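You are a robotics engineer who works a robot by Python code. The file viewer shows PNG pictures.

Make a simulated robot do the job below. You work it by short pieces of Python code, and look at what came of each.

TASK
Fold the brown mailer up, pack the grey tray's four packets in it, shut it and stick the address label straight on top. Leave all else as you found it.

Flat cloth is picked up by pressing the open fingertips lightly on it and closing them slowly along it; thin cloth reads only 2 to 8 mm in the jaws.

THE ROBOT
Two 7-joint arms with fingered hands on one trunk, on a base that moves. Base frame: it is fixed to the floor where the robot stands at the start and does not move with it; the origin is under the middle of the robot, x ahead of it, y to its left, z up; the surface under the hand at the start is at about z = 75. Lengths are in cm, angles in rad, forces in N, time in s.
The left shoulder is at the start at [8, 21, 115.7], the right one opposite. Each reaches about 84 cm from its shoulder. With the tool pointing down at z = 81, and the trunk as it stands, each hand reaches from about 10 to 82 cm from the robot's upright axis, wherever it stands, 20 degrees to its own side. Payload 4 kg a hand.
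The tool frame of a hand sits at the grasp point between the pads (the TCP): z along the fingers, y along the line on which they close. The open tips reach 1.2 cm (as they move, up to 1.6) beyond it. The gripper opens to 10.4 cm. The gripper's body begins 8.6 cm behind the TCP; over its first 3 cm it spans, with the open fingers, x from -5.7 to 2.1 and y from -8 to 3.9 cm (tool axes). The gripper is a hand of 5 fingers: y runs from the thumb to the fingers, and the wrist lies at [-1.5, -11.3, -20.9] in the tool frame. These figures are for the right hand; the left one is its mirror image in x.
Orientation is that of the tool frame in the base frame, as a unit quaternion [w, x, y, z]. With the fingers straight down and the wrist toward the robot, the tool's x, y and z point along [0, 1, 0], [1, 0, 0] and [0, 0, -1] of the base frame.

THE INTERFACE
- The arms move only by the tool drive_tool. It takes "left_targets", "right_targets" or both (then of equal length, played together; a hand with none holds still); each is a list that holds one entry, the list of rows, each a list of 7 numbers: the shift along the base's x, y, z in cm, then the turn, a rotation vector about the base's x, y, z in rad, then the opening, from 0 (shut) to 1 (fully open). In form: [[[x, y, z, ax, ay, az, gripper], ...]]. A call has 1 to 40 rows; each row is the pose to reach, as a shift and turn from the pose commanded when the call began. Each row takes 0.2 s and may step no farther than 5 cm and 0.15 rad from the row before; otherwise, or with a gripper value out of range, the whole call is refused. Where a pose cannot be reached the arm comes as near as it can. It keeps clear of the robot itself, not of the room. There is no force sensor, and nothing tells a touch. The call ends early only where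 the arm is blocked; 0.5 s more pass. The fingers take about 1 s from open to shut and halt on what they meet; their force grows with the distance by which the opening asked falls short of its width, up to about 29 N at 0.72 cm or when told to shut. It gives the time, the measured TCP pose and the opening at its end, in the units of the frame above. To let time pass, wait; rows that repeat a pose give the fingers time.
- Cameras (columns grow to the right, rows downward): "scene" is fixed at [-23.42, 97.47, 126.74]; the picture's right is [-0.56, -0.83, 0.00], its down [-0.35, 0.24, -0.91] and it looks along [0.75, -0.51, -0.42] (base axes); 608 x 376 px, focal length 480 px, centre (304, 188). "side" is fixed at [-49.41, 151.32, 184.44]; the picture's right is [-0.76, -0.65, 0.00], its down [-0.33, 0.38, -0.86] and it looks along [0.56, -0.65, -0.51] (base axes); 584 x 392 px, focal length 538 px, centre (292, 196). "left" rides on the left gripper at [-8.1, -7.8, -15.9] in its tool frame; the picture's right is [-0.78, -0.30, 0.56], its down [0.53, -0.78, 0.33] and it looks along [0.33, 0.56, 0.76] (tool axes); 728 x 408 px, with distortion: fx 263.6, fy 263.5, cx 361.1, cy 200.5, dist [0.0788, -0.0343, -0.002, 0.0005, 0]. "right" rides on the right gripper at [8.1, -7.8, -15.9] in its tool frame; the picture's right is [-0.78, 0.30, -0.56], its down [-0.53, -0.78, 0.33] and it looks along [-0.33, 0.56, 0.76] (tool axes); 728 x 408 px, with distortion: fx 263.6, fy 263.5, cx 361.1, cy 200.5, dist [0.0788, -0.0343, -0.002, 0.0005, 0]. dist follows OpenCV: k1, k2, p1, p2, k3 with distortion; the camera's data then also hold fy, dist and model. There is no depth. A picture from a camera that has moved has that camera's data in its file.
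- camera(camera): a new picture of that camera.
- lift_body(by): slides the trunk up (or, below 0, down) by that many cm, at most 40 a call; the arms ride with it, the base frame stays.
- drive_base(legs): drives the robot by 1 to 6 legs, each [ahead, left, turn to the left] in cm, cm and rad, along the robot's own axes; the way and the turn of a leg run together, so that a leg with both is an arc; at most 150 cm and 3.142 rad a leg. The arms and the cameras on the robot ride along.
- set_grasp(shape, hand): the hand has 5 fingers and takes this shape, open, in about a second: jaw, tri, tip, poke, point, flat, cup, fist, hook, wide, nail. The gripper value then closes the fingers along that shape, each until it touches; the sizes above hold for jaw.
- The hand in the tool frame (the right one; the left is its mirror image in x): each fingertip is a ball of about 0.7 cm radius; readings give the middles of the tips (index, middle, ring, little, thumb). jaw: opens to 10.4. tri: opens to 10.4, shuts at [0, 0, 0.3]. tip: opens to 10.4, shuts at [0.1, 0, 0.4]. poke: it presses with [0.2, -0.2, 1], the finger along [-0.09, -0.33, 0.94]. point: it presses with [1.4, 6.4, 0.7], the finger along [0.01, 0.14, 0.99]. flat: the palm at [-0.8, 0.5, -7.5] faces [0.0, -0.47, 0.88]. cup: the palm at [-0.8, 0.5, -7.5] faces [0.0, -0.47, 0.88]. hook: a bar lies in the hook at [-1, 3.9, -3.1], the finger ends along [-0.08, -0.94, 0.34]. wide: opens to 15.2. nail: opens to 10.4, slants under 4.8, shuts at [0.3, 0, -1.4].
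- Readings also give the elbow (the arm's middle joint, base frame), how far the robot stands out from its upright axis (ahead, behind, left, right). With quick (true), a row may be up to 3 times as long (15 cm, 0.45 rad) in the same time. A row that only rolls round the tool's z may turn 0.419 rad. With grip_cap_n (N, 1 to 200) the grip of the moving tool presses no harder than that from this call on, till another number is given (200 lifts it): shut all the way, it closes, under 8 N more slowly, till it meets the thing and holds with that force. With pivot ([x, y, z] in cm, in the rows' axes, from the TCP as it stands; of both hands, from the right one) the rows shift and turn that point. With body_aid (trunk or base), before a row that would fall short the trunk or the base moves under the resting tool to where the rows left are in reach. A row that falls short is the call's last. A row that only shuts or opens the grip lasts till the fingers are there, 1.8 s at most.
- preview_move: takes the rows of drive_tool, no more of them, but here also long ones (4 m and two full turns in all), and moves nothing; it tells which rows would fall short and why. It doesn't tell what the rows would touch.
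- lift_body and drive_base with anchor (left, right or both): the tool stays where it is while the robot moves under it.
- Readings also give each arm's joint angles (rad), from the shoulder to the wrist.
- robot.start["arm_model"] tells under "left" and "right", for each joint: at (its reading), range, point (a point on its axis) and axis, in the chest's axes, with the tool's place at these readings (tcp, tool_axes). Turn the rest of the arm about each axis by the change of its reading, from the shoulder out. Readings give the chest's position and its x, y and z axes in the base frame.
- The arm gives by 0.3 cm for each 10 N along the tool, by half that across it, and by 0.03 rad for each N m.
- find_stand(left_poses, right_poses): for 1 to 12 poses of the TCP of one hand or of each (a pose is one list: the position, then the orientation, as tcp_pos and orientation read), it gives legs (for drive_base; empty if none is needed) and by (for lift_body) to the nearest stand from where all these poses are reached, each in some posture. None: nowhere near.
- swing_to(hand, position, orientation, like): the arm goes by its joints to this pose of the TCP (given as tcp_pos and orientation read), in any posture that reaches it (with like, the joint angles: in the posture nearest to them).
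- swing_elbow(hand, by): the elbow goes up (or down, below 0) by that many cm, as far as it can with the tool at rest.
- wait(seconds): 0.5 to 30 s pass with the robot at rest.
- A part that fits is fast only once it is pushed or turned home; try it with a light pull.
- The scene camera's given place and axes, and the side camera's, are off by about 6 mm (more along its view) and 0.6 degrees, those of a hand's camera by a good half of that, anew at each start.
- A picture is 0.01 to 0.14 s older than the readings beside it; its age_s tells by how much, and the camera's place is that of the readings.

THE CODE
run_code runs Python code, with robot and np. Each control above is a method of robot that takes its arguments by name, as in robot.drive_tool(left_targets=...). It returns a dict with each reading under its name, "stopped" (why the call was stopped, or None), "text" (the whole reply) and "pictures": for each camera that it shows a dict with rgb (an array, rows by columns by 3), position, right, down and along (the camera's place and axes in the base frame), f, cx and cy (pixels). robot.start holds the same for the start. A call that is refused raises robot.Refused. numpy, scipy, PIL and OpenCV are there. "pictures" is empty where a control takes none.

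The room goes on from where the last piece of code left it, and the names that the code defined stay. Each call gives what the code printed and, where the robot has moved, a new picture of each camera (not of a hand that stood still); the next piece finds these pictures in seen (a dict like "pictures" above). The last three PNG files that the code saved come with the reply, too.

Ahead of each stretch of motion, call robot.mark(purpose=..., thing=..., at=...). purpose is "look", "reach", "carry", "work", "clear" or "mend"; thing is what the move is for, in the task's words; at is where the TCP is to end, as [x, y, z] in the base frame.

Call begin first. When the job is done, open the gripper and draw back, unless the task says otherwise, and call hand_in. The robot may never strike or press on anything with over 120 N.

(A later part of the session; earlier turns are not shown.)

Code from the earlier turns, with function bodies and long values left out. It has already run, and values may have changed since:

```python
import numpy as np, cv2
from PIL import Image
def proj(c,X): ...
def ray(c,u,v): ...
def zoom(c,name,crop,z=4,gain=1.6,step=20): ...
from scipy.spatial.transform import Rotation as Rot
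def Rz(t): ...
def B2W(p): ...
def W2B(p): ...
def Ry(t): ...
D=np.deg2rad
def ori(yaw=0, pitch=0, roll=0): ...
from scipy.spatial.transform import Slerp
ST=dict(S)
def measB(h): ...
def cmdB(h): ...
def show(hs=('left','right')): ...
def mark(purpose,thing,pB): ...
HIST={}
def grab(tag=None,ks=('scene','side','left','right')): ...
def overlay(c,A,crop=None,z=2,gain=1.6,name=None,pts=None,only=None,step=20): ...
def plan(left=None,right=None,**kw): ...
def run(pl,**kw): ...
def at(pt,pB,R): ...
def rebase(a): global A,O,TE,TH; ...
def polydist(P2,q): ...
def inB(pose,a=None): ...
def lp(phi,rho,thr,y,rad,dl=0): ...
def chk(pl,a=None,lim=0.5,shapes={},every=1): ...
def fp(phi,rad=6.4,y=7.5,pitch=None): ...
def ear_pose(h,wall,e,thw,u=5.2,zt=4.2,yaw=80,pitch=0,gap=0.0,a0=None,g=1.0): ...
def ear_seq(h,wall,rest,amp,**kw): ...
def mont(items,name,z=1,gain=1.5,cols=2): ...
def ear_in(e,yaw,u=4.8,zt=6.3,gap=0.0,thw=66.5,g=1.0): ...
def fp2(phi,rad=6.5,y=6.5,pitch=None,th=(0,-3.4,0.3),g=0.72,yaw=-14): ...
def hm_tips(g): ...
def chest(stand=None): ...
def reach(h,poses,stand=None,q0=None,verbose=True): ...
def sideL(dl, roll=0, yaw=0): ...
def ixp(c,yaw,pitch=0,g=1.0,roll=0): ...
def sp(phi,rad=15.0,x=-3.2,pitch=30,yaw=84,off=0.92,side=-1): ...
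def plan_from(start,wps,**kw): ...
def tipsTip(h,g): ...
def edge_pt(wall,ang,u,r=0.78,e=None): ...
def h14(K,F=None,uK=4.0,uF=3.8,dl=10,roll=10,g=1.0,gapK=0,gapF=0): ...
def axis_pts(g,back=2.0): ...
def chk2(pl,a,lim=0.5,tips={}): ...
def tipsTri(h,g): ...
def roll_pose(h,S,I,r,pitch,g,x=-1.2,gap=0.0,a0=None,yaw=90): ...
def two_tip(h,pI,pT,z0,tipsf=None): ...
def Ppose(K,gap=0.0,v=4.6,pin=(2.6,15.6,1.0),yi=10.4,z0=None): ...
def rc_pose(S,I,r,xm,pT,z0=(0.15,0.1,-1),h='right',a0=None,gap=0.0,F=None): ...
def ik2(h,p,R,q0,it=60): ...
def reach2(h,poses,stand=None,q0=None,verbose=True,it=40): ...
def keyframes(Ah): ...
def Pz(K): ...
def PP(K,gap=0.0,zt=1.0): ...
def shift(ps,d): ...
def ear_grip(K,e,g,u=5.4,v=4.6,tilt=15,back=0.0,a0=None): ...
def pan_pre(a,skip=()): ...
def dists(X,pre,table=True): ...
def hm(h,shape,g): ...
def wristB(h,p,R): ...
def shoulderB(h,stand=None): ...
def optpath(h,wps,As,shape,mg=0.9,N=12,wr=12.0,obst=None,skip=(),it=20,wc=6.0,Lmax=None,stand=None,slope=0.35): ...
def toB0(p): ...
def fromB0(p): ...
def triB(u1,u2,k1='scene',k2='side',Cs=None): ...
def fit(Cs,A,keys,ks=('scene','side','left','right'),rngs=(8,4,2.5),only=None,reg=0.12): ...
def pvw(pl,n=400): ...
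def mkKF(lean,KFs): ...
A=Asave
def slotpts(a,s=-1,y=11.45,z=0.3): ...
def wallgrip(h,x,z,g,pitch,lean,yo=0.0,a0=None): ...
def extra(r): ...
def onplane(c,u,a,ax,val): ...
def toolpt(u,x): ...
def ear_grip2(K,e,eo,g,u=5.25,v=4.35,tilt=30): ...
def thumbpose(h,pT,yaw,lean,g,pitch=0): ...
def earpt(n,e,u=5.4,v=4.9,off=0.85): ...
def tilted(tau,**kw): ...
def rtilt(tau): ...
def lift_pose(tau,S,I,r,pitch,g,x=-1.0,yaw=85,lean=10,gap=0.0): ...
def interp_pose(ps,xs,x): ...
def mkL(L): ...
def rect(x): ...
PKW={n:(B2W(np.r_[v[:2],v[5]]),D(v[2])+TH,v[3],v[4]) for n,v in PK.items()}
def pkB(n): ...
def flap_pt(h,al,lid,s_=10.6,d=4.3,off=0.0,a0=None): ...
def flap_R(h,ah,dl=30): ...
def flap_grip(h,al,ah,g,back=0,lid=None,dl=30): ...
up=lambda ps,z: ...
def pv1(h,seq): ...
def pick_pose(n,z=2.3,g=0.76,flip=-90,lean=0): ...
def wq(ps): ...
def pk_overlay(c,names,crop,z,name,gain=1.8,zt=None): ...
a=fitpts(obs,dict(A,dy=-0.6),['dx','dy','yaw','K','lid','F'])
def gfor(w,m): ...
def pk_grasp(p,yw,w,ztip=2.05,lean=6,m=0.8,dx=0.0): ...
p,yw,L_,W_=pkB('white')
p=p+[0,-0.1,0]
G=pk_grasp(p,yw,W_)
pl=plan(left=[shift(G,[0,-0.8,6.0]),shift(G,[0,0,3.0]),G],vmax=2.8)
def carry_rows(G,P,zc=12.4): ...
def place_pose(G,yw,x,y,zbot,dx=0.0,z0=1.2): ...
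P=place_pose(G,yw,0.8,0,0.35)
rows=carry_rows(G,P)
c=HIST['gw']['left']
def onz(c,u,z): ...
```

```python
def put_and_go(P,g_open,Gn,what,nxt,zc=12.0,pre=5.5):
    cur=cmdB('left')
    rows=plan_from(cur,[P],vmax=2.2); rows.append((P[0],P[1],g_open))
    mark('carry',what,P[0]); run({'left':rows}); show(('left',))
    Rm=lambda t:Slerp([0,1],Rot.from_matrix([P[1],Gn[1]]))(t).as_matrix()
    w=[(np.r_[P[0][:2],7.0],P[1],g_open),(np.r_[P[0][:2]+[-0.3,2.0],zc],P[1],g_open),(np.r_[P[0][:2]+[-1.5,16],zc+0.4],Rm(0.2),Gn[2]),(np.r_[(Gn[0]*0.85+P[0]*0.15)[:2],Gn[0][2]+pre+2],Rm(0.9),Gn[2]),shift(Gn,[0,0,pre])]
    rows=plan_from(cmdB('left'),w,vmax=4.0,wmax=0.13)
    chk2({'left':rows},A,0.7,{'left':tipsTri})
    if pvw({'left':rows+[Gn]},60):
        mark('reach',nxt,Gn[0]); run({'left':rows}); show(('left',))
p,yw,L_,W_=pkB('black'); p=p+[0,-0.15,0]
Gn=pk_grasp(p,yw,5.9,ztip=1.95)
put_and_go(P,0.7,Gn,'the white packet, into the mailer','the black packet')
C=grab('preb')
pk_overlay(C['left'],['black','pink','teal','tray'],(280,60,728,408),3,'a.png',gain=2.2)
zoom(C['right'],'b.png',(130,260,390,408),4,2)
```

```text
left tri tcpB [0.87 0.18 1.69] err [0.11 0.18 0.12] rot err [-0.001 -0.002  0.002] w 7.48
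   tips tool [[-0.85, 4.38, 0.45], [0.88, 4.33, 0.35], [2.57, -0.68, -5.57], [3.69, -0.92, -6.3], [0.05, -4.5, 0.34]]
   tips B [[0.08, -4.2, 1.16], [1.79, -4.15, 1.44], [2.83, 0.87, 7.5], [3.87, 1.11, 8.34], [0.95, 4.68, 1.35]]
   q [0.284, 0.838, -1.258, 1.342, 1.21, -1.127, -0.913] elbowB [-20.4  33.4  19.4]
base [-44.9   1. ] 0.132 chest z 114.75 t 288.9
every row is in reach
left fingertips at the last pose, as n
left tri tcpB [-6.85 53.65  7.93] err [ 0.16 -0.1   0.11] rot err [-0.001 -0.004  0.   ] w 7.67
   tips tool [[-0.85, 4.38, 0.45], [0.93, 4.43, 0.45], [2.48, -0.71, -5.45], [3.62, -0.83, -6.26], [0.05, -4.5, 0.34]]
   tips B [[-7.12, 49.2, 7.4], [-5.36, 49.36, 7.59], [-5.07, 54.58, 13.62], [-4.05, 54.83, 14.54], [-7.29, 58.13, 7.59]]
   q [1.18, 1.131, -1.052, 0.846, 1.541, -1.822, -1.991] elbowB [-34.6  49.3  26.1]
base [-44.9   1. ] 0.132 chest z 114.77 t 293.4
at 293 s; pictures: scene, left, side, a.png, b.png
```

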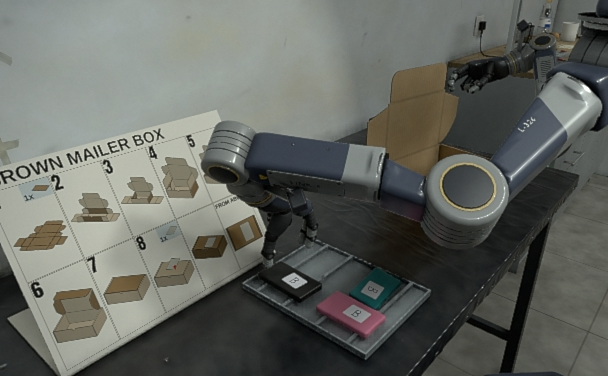

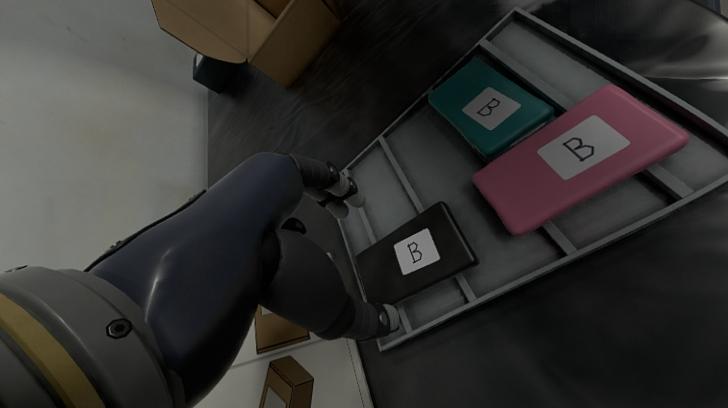

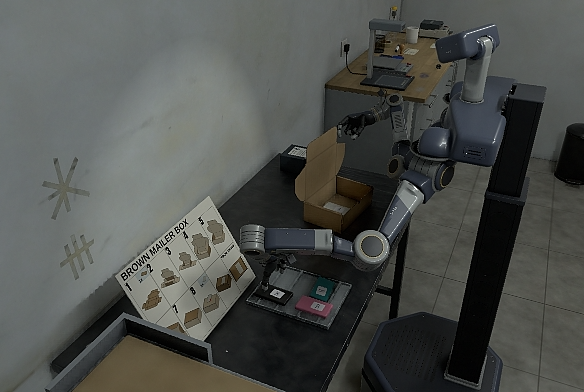

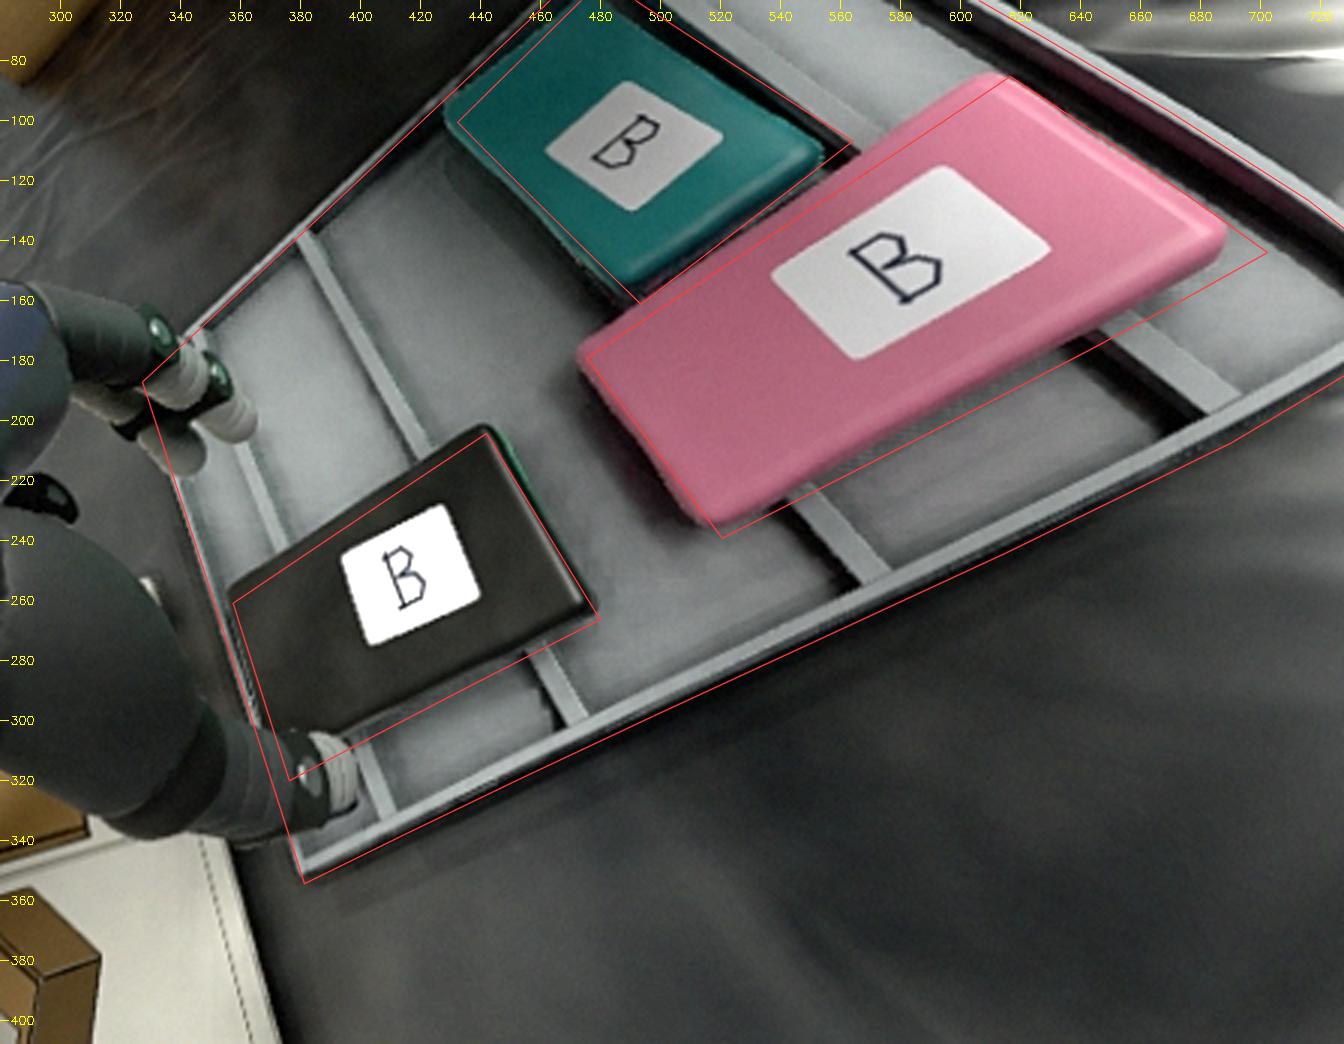

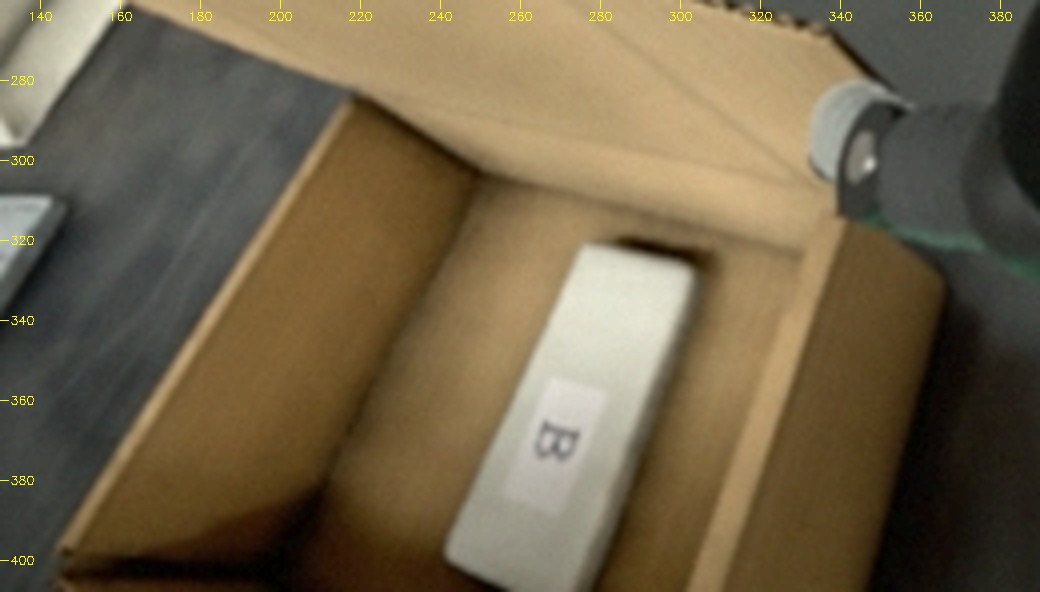

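```python
c=HIST['preb']['left']
Pp=np.array([onz(c,u,1.95) for u in[(470.5,177),(611,80.5),(693,141),(517,238)]]); print('pink',np.round(Pp,2))
Tt=np.array([onz(c,u,z) for u,z in[((425,97),2.0),((490,159),2.0),((557,112),1.0),((478,54),1.0)]]); print('teal',np.round(Tt,2))
c2=HIST['gw']['left']; print('teal gw',np.round([onz(c2,u,z) for u,z in[((455,134),2.0),((575,271),2.0),((722,197),1.0),((542,73),1.0)]],2))
print('rib',np.round([onz(c,u,1.2) for u in[(683,397),(693,391)]],2),np.round([onz(c,u,1.2) for u in[(683,198),(694,192)]],2), 'rim',np.round([onz(c2,u,1.2) for u in[(456,124),(548,56)]],2))
G=shift(Gn,[0,-0.1,-0.05])
pl=plan(left=[G],vmax=2.2); pl['left'].append((G[0],G[1],0.0))
mark('reach','the black packet',G[0]); run(pl,grip_cap_n=14); show(('left',))
w=ST['left_gripper_width']
if 4.6<w<6.3:
    P=place_pose(G,pkB('black')[1],0.8,0,1.5)
    rows=carry_rows(G,P)
    if pvw({'left':rows+[P]},60):
        mark('carry','the black packet, into the mailer',P[0]); run({'left':rows}); show(('left',))
        C=grab('cb'); zoom(C['left'],'c.png',(240,80,560,408),3,2); zoom(C['right'],'b.png',(130,260,390,408),4,2)
```

```text
pink [[-14.55  49.23   1.95]
 [-24.62  47.96   1.95]
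 [-25.11  53.76   1.95]
 [-15.3   55.11   1.95]]
teal [[-14.24  38.65   2.  ]
 [-16.43  48.67   2.  ]
 [-21.66  47.42   1.  ]
 [-20.    37.49   1.  ]]
teal gw [[-14.16  38.95   2.  ]
 [-16.12  48.72   2.  ]
 [-21.7   47.47   1.  ]
 [-19.66  37.71   1.  ]]
rib [[-18.23  64.79   1.2 ]
 [-18.74  64.64   1.2 ]] [[-23.31  56.15   1.2 ]
 [-23.83  56.07   1.2 ]] rim [[-14.37  37.67   1.2 ]
 [-20.3   37.03   1.2 ]]
left tri tcpB [-6.73 53.78  2.4 ] err [0.28 0.14 0.13] rot err [-0.003 -0.004  0.002] w 5.31
   tips tool [[-0.92, 3.17, 0.34], [0.93, 3.21, 0.38], [2.55, -0.69, -5.71], [3.62, -0.74, -6.3], [0.02, -3.74, 0.28]]
   tips B [[-7.22, 50.53, 1.97], [-5.38, 50.71, 2.14], [-4.91, 54.72, 8.35], [-3.92, 54.89, 9.05], [-7.13, 57.5, 2.11]]
   q [1.143, 1.063, -1.065, 0.738, 1.484, -1.74, -2.105] elbowB [-33.8  48.1  24.4]
base [-44.9   1. ] 0.132 chest z 114.77 t 295.9
every row is in reach
left fingertips at the last pose, as n
left tri tcpB [0.82 0.31 8.93] err [0.06 0.31 0.03] rot err [ 0.001 -0.002 -0.   ] w 5.07
   tips tool [[-0.92, 3.09, 0.39], [0.83, 3.08, 0.34], [2.46, -0.56, -6.53], [3.73, -0.66, -7.02], [-0.08, -3.58, 0.28]]
   tips B [[-0.05, -2.78, 8.44], [1.69, -2.77, 8.68], [2.58, 0.86, 15.68], [3.79, 0.96, 16.31], [0.78, 3.89, 8.65]]
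   q [0.278, 0.96, -1.197, 1.449, 1.264, -1.253, -0.782] elbowB [-18.5  34.2  22.3]
base [-44.9   1. ] 0.132 chest z 114.62 t 300.4
at 300 s; pictures: scene, left, side, c.png, b.png
```

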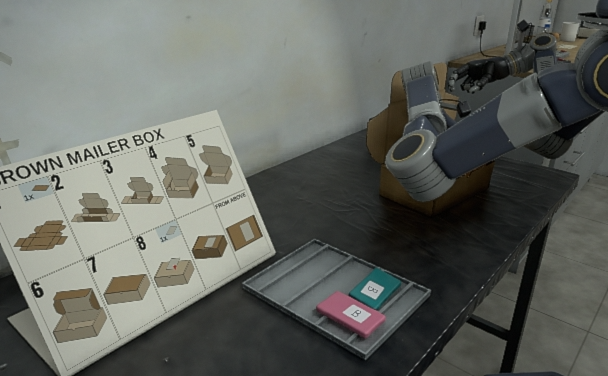

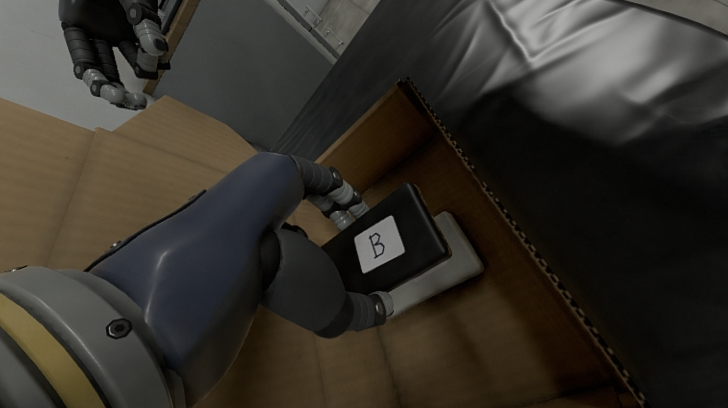

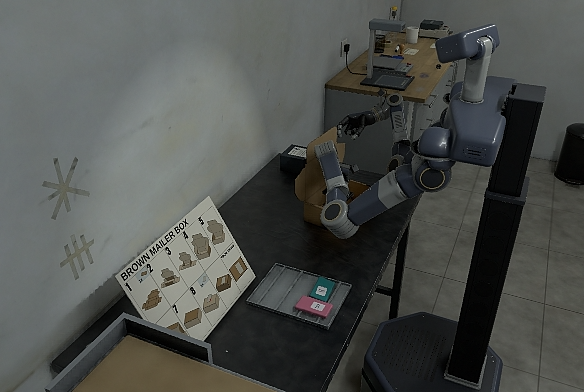

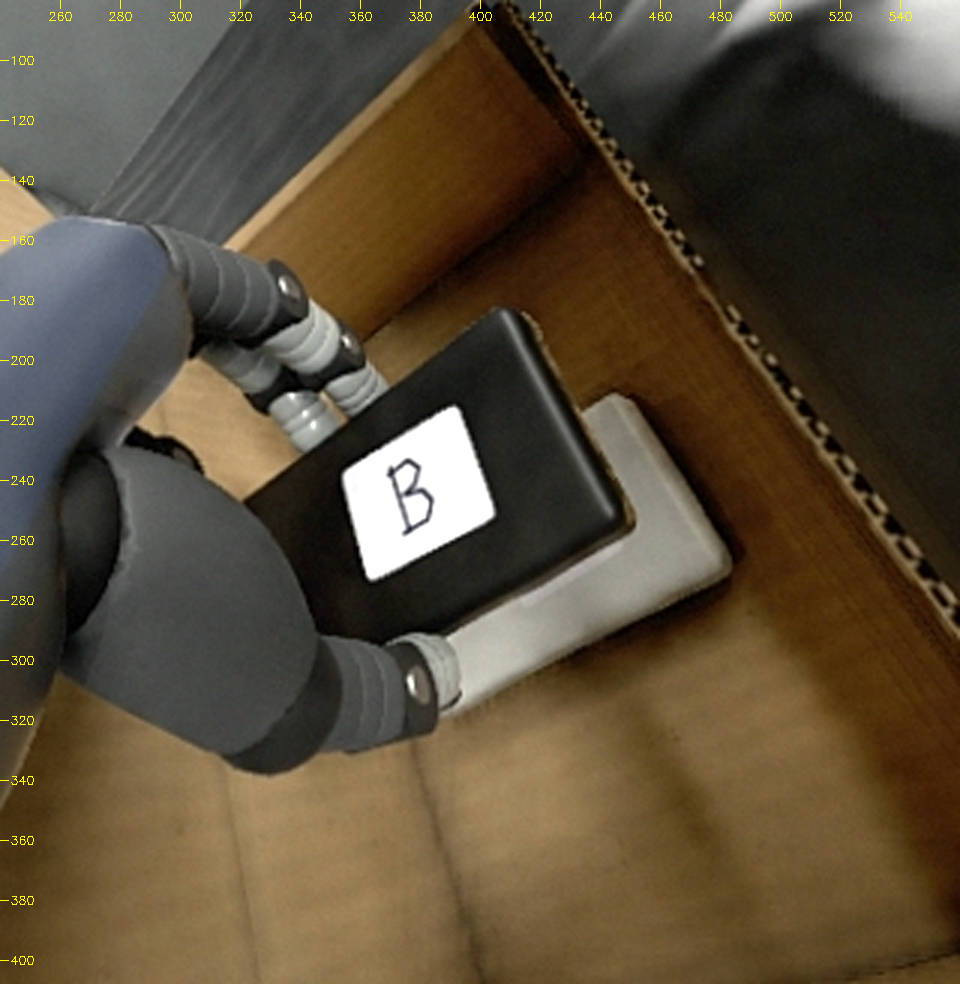

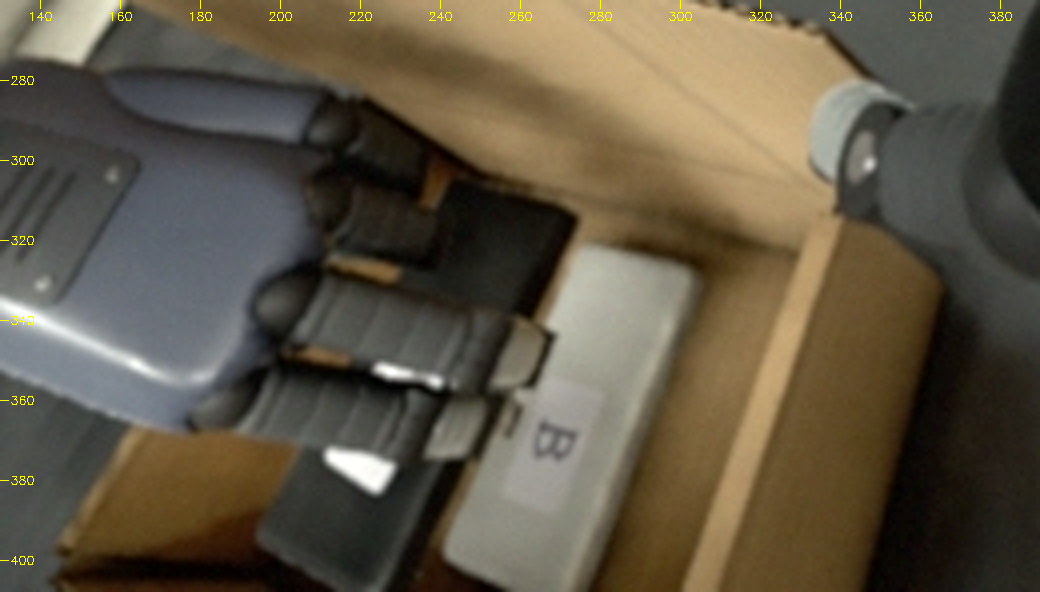

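```python
pkc=Pp.mean(0); pky=7.6
Gn=pk_grasp(pkc,pky,5.9,ztip=1.98,lean=4,m=0.55,dx=-3.2)
put_and_go(shift(P,[0,-0.25,0]),0.68,Gn,'the black packet, into the mailer','the pink packet',pre=4.5)
C=grab('prep')
im=overlay(C['left'],None,(280,60,728,408),3,2.0,'a.png',pts=[Gn[0]+Gn[1]@np.array(t) for t in np.array(tipsTri('left',Gn[2]))[[0,1,4]]]+list(Pp))
```

```text
left tri tcpB [ 0.78 -0.14  2.52] err [ 0.02  0.11 -0.05] rot err [ 0.001 -0.002 -0.   ] w 7.26
   tips tool [[-0.86, 4.22, 0.44], [0.94, 4.15, 0.34], [2.52, -0.55, -5.71], [3.64, -0.73, -6.27], [0.09, -4.34, 0.35]]
   tips B [[-0.03, -4.36, 1.99], [1.75, -4.29, 2.28], [2.68, 0.4, 8.47], [3.74, 0.58, 9.14], [0.91, 4.2, 2.18]]
   q [0.272, 0.846, -1.243, 1.358, 1.203, -1.15, -0.887] elbowB [-19.9  33.1  19.4]
base [-44.9   1. ] 0.132 chest z 114.62 t 302.5
every row is in reach
left fingertips at the last pose, as n
left tri tcpB [-22.95  51.11   6.93] err [0.14 0.02 0.08] rot err [ 0.003 -0.001 -0.004] w 7.26
   tips tool [[-0.86, 4.22, 0.44], [0.94, 4.15, 0.34], [2.46, -0.78, -5.63], [3.6, -0.88, -6.23], [0.09, -4.34, 0.35]]
   tips B [[-23.23, 46.82, 6.42], [-21.47, 47.11, 6.65], [-21.01, 52.13, 12.72], [-19.94, 52.37, 13.4], [-23.39, 55.43, 6.6]]
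   q [1.759, 1.004, -1.293, 1.381, 1.585, -1.913, -1.948] elbowB [-49.4  46.1  23.4]
base [-44.9   1. ] 0.132 chest z 114.74 t 307.3
at 307 s; pictures: scene, left, side, a.png
```

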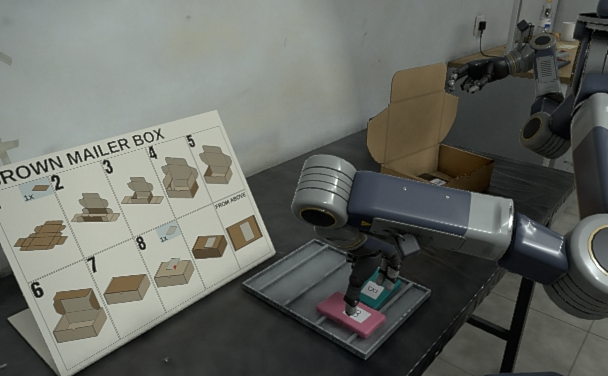

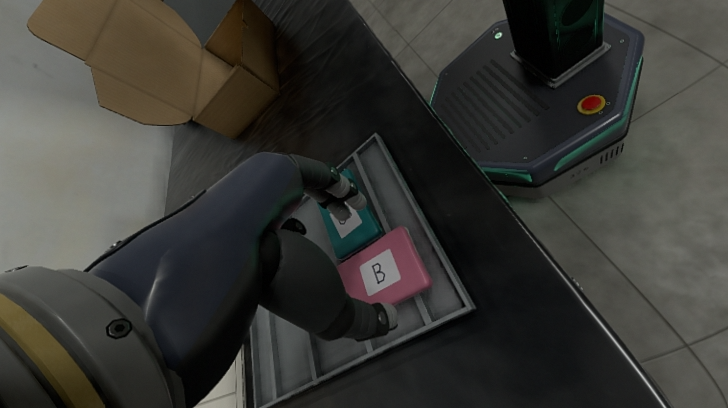

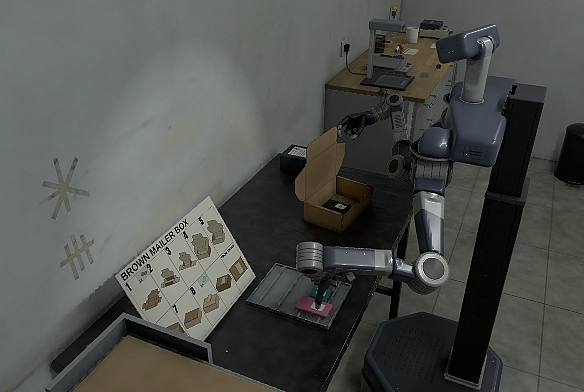

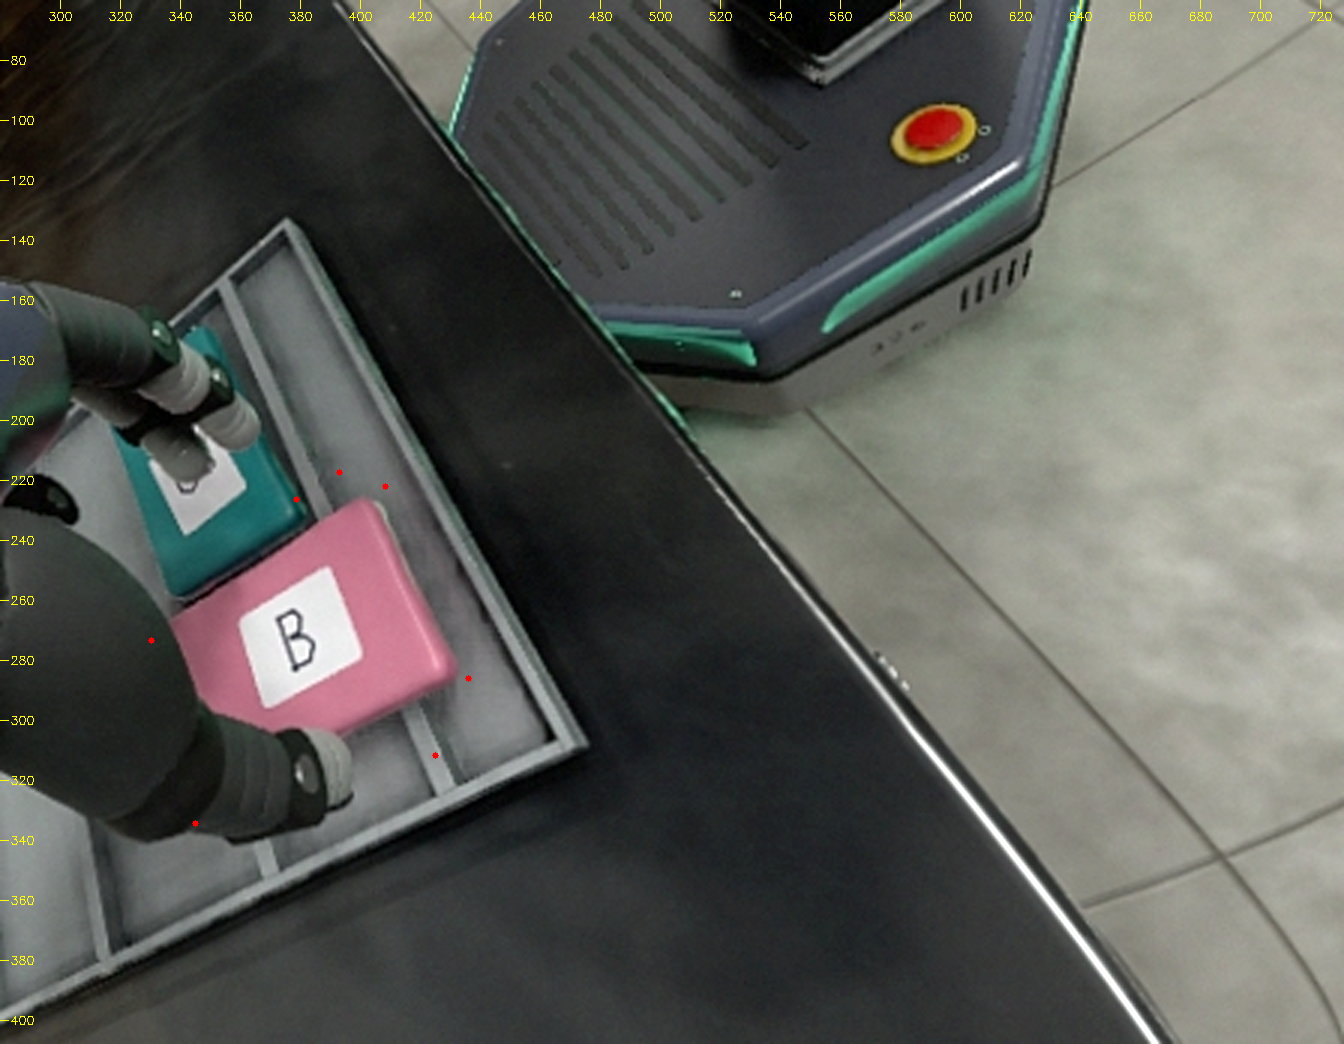

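```python
print(Gn, cmdB('left'), measB('left'))
print(PKW)
```

```text
(array([-23.09085493,  51.08727702,   2.3490987 ]), array([[ 9.88800989e-01,  1.32256390e-01,  6.91437008e-02],
       [ 1.31934220e-01, -9.91215540e-01,  9.22573941e-03],
       [ 6.97564737e-02,  1.54890487e-17, -9.97564050e-01]]), 0.6796116504854368) (array([-23.09085493,  51.08727702,   6.8490987 ]), array([[ 9.88800989e-01,  1.32256390e-01,  6.91437008e-02],
       [ 1.31934220e-01, -9.91215540e-01,  9.22573941e-03],
       [ 6.97564737e-02,  1.47451495e-17, -9.97564050e-01]]), 0.6796116504854368) (array([-22.95140676,  51.10626023,   6.93      ]), array([[ 0.98929903,  0.12802536,  0.06997808],
       [ 0.12751729, -0.99176735,  0.01169857],
       [ 0.07089969, -0.00264997, -0.99747993]]))
{'white': (array([38.03832588, 51.76208276, 77.4       ]), np.float64(0.3037871999582563), np.float64(10.027976573795112), np.float64(5.968142470310229)), 'black': (array([35.50670162, 60.89437531, 77.4       ]), np.float64(0.25499156434592374), np.float64(10.130540706061437), np.float64(5.714628496843079)), 'teal': (array([25.59794898, 49.68946043, 77.4       ]), np.float64(0.3324344628260514), np.float64(5.387013106495755), np.float64(9.298103340839065)), 'pink': (array([22.85826093, 57.30008882, 77.4       ]), np.float64(0.252878948440974), np.float64(9.685312400198404), np.float64(5.560587583006928)), 'tray': (array([30.70993724, 54.32946516, 76.1       ]), np.float64(0.276700351869525), np.float64(26.20616441838029), np.float64(20.172881487639145))}
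at 307 s; pictures: none, as the robot has not moved
```

```python
C=grab('now')
pk_overlay(C['left'],['pink','teal','tray'],(160,60,600,400),2.5,'a.png')
mont([(C['scene'],(0,0,608,376)),(C['side'],(0,0,584,392))],'b.png',z=1.3,gain=1.3)
print(pkc, pkB('pink'), pkB('teal'), pkB('tray'))
for t in tipsTri('left',Gn[2]): print(np.round(Gn[0]+Gn[1]@t,2))
```

```text
[-19.89338203  51.51391099   1.95      ] (array([-19.98549982,  52.06149075,   2.4       ]), np.float64(6.664895437087629), np.float64(9.685312400198404), np.float64(5.560587583006928)) (array([-18.30735507,  44.14875511,   2.4       ]), np.float64(11.22309064834487), np.float64(5.387013106495755), np.float64(9.298103340839065)) (array([-12.61130826,  48.04966765,   1.1       ]), np.float64(8.02976131562207), np.float64(26.20616441838029), np.float64(20.172881487639145))
[-23.33  46.82   1.94]
[-21.64  47.04   2.06]
[-21.16  52.1    8.  ]
[-20.06  52.32   8.78]
[-23.63  55.25   2.07]
at 307 s; pictures: a.png, b.png
```

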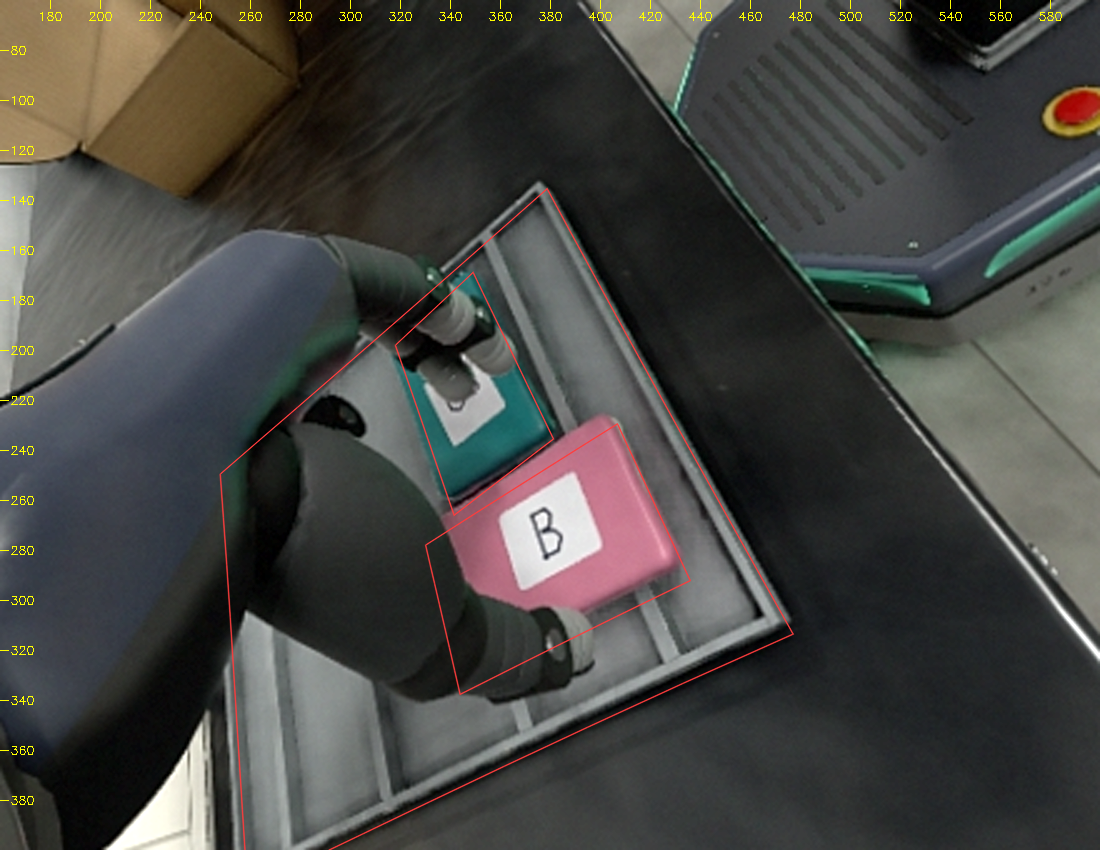

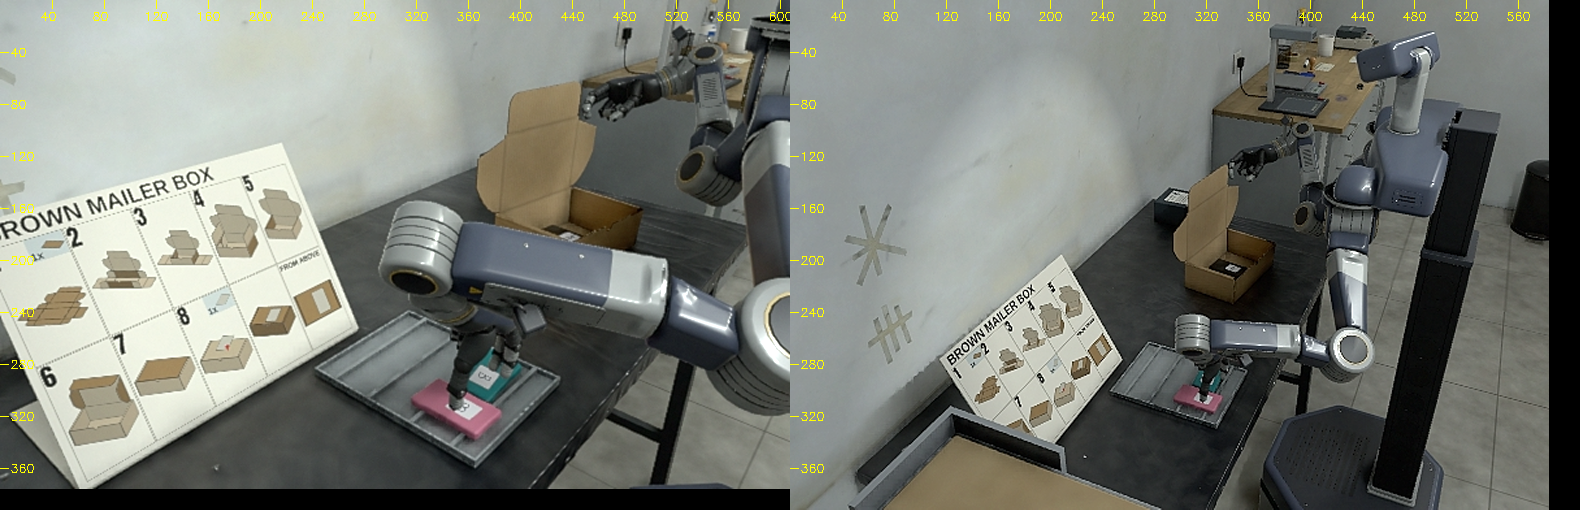

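```python
c=C['left']
im=zoom(c,None,(320,160,460,340),6,1.5,10)
crop=(320,160)
for g in (Gn[2],0.57):
  for t in np.array(tipsTri('left',g))[[0,1,4]]:
    p=Gn[0]+Gn[1]@t
    ring=np.array([p+0.7*np.array([np.cos(a),np.sin(a),0]) for a in np.linspace(0,6.3,24)])
    uv=proj(c,B2W(ring)); cv2.polylines(im,[np.round((uv-crop)*6).astype(np.int32)],True,(255,255,0),1,cv2.LINE_AA)
Image.fromarray(im).save('a.png')
```

```text
at 307 s; pictures: a.png
```

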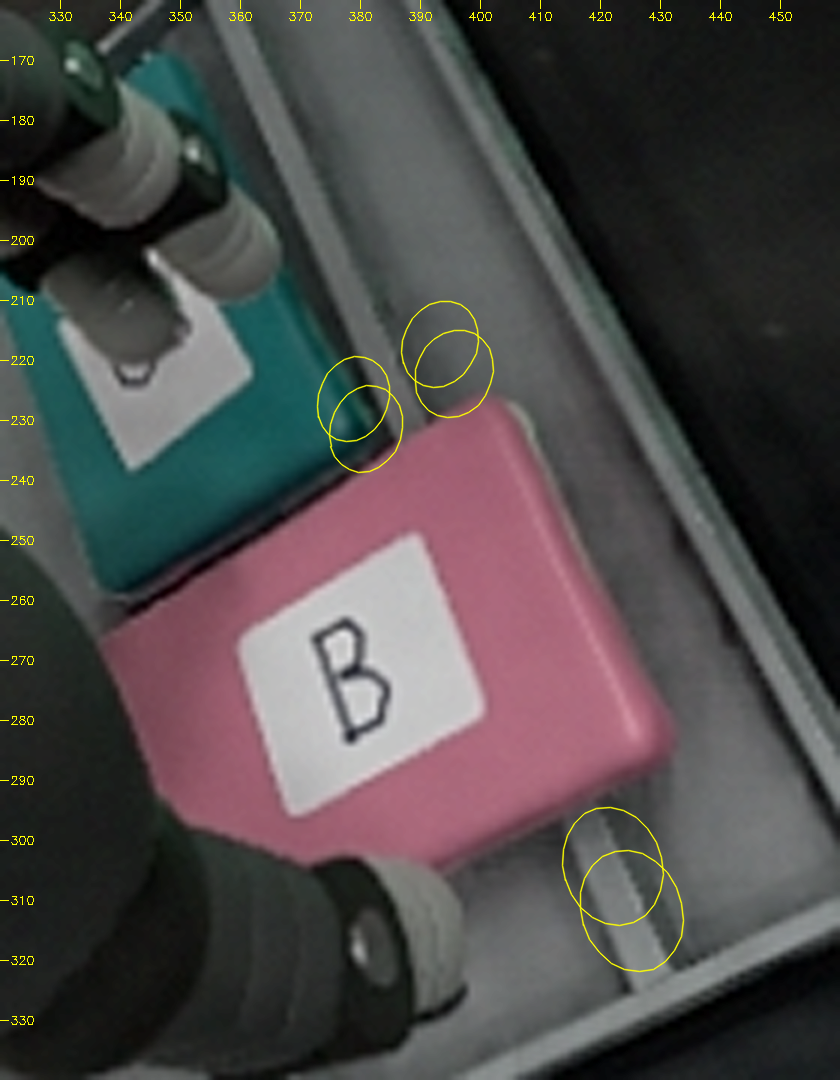

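```python
print('pink near-right',onz(c,(403,225),2.2),'near-left',onz(c,(433,286),1.9), 'right edge',onz(c,(340,263),2.3),onz(c,(390,231),2.3))
print('teal near-left',onz(c,(383,233),1.4),'near edge',onz(c,(369,205),1.4),'far-left',onz(c,(338,259),2.5))
print(W2B(c['position']))
print(A)
```

```text
pink near-right [-24.1563664   48.09611821   2.2       ] near-left [-24.84808692  53.69018267   1.9       ] right edge [-16.34525975  48.8186147    2.3       ] [-22.79081638  48.1072837    2.3       ]
teal near-left [-21.54294262  47.55770288   1.4       ] near edge [-20.80047572  43.94908842   1.4       ] far-left [-16.33838491  48.41935112   2.5       ]
[-33.04433137  57.38379142  22.56986682]
{'dx': 0, 'dy': 0, 'yaw': 0, 'F': 88, 'K': 89.5, 'lid': -0.5, 'flR': np.float64(1.84), 'flL': 0, 'tuck': 0, 'eFL': 90, 'eKL': 90, 'eKR': 90, 'eFR': 90, 'SR': 90, 'IR': 180, 'SL': 90, 'IL': 180, 'tr': 0, 'dz': 0, 'tp': 0}
at 307 s; pictures: none, as the robot has not moved
```

```python
G=Gn
mark('reach','pink packet',G[0])
rows=plan_from(cmdB('left'),[G],vmax=2.0)
rows.append((G[0],G[1],0.0))
r=run({'left':rows},grip_cap_n=18); show(('left',))
C=grab('pk_grip')
mont([(C['left'],(220,120,560,400)),(C['scene'],(260,200,460,376))],'a.png',z=2.5,gain=1.4)
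```

```text
left tri tcpB [-23.03  51.13   2.53] err [0.06 0.04 0.18] rot err [ 0.001 -0.007 -0.004] w 4.94
   tips tool [[-0.92, 3.26, 0.35], [0.76, 3.33, 0.27], [2.55, -0.72, -6.05], [3.64, -0.71, -6.61], [-0.05, -3.18, 0.32]]
   tips B [[-23.49, 47.78, 2.11], [-21.83, 47.92, 2.32], [-21.06, 52.11, 8.76], [-20.02, 52.23, 9.4], [-23.46, 54.28, 2.21]]
   q [1.763, 0.948, -1.356, 1.309, 1.524, -1.841, -2.039] elbowB [-49.5  44.9  21.9]
base [-44.9   1. ] 0.132 chest z 114.62 t 310.0
at 310 s; pictures: scene, left, side, a.png
```

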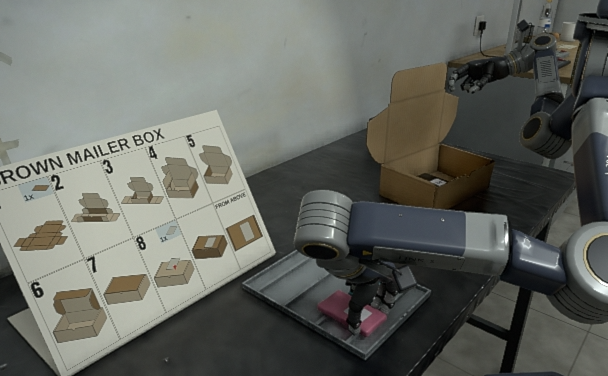

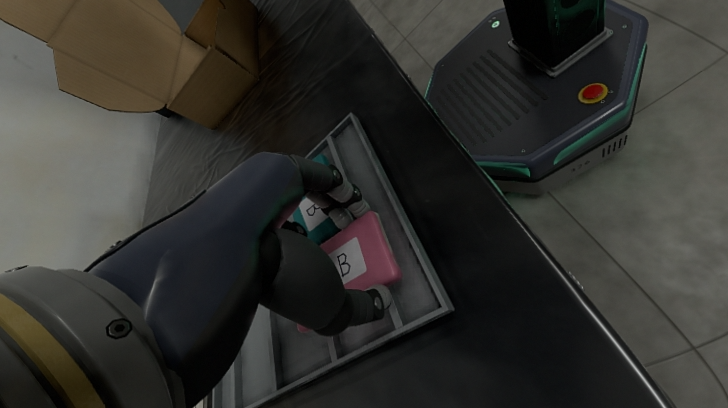

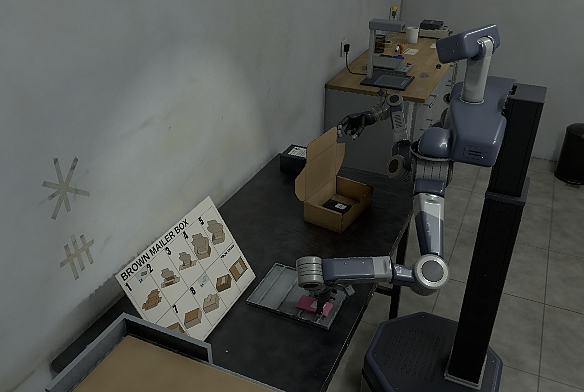

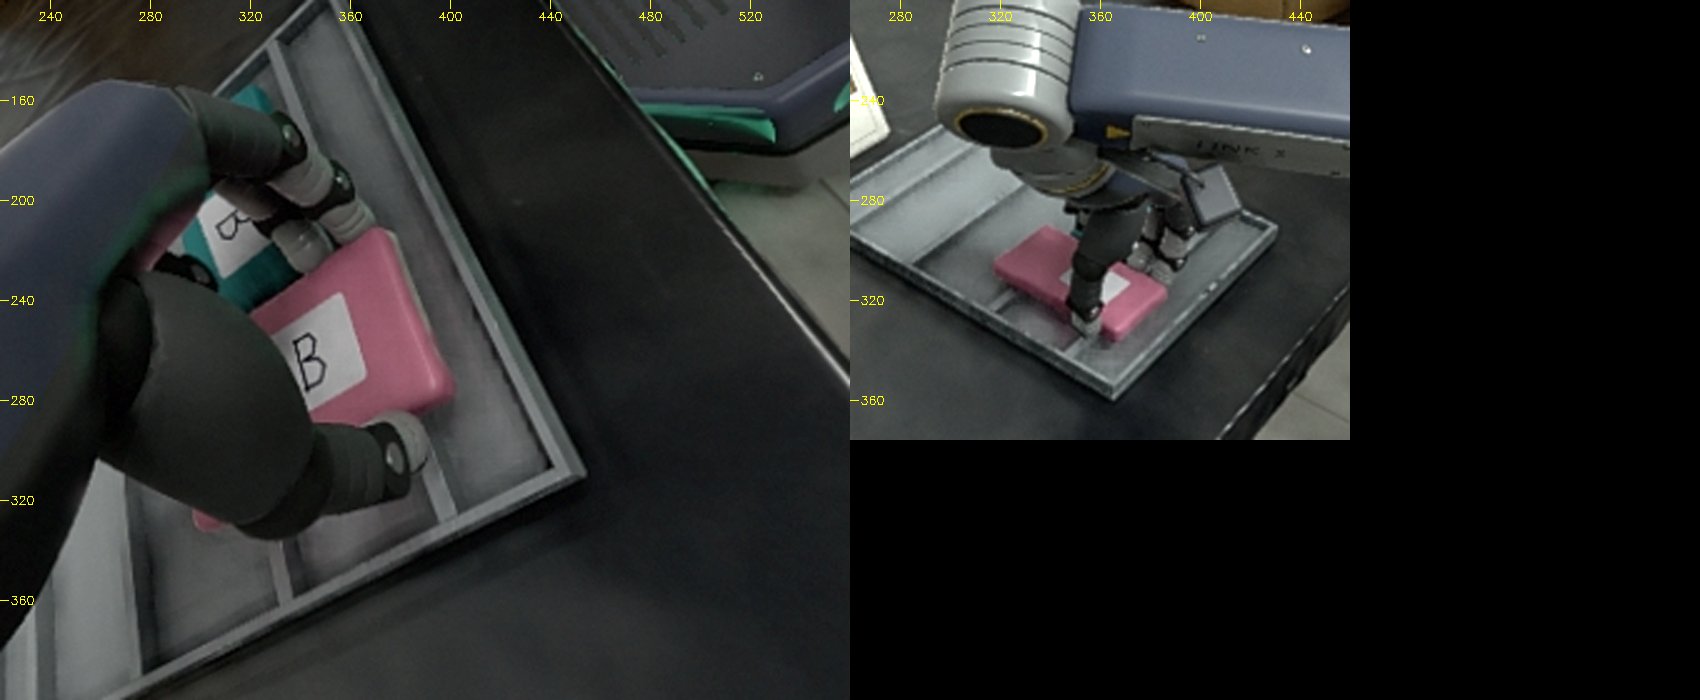

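```python
P=place_pose(G,7.6,0.8,0,2.7,dx=-3.2)
mark('carry','pink packet',P[0])
rows=carry_rows(G,P)
print(len(rows),[np.round(r_[0],1).tolist() for r_ in rows[:5]])
rows=plan_from((G[0],G[1],0.0),[(G[0]+[0,0,2.5],G[1],0.0)],vmax=1.0)
r=run({'left':rows}); show(('left',))
C=grab('pk_lift')
mont([(C['left'],(220,120,560,400)),(C['scene'],(260,200,460,376))],'a.png',z=2.5,gain=1.4)
```

```text
18 [[-23.0, 50.8, 4.0], [-22.1, 48.5, 6.4], [-21.0, 45.6, 8.0], [-19.9, 42.3, 8.9], [-18.7, 38.9, 9.6]]
left tri tcpB [-23.1   51.2    4.91] err [-0.01  0.11  0.06] rot err [ 0.003 -0.003 -0.004] w 4.83
   tips tool [[-0.9, 3.25, 0.41], [0.9, 3.15, 0.22], [2.44, -0.49, -6.51], [3.67, -0.61, -7.12], [-0.05, -3.18, 0.32]]
   tips B [[-23.55, 47.86, 4.43], [-21.79, 48.19, 4.75], [-21.22, 51.92, 11.58], [-20.06, 52.19, 12.28], [-23.53, 54.35, 4.59]]
   q [1.761, 0.977, -1.319, 1.347, 1.552, -1.883, -1.991] elbowB [-49.5  45.6  22.4]
base [-44.9   1. ] 0.132 chest z 114.64 t 311.1
at 311 s; pictures: scene, left, side, a.png
```

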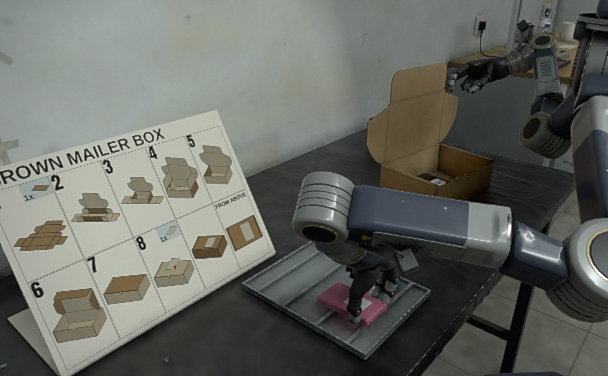

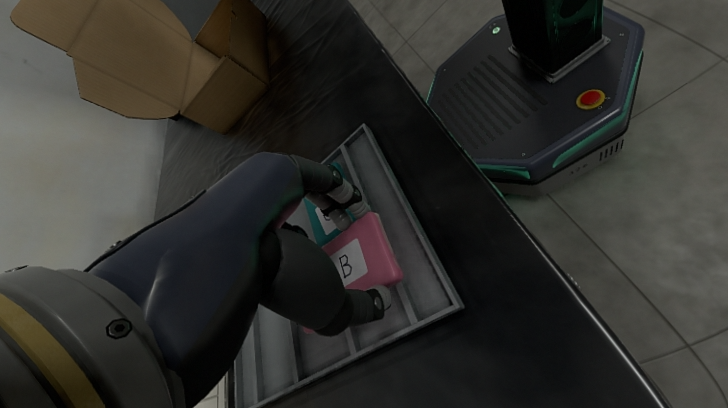

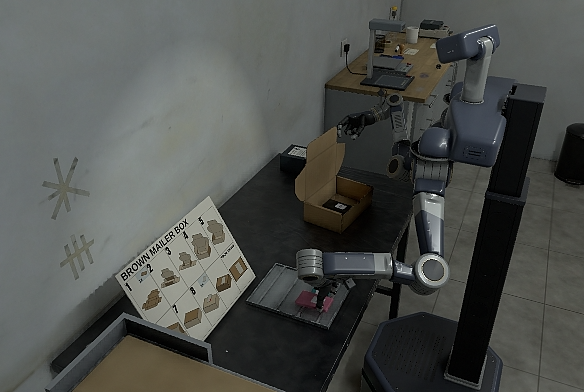

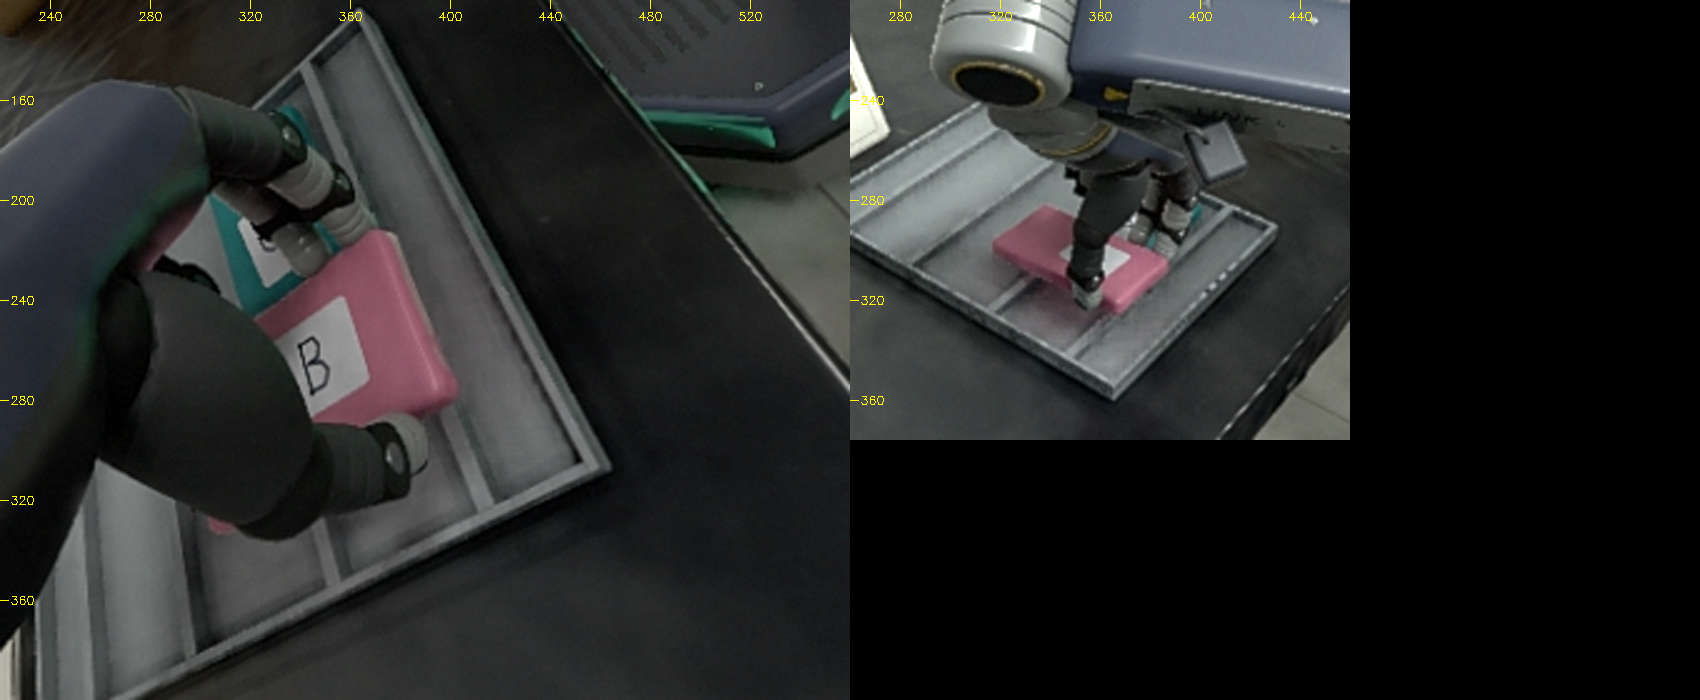

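```python
import time
time.sleep(1.5)
C2=grab('pk_lift2')
mont([(HIST['pk_grip']['left'],(280,190,420,350)),(C['left'],(280,190,420,350)),(C2['left'],(280,190,420,350)),(HIST['pk_grip']['scene'],(300,250,420,360)),(C['scene'],(300,250,420,360)),(C2['scene'],(300,250,420,360))],'a.png',z=4,gain=1.5,cols=3)
r=robot.camera(camera='left'); print(r['text'][:300])
```

```text
taken
at 311 s; pictures: a.png
```

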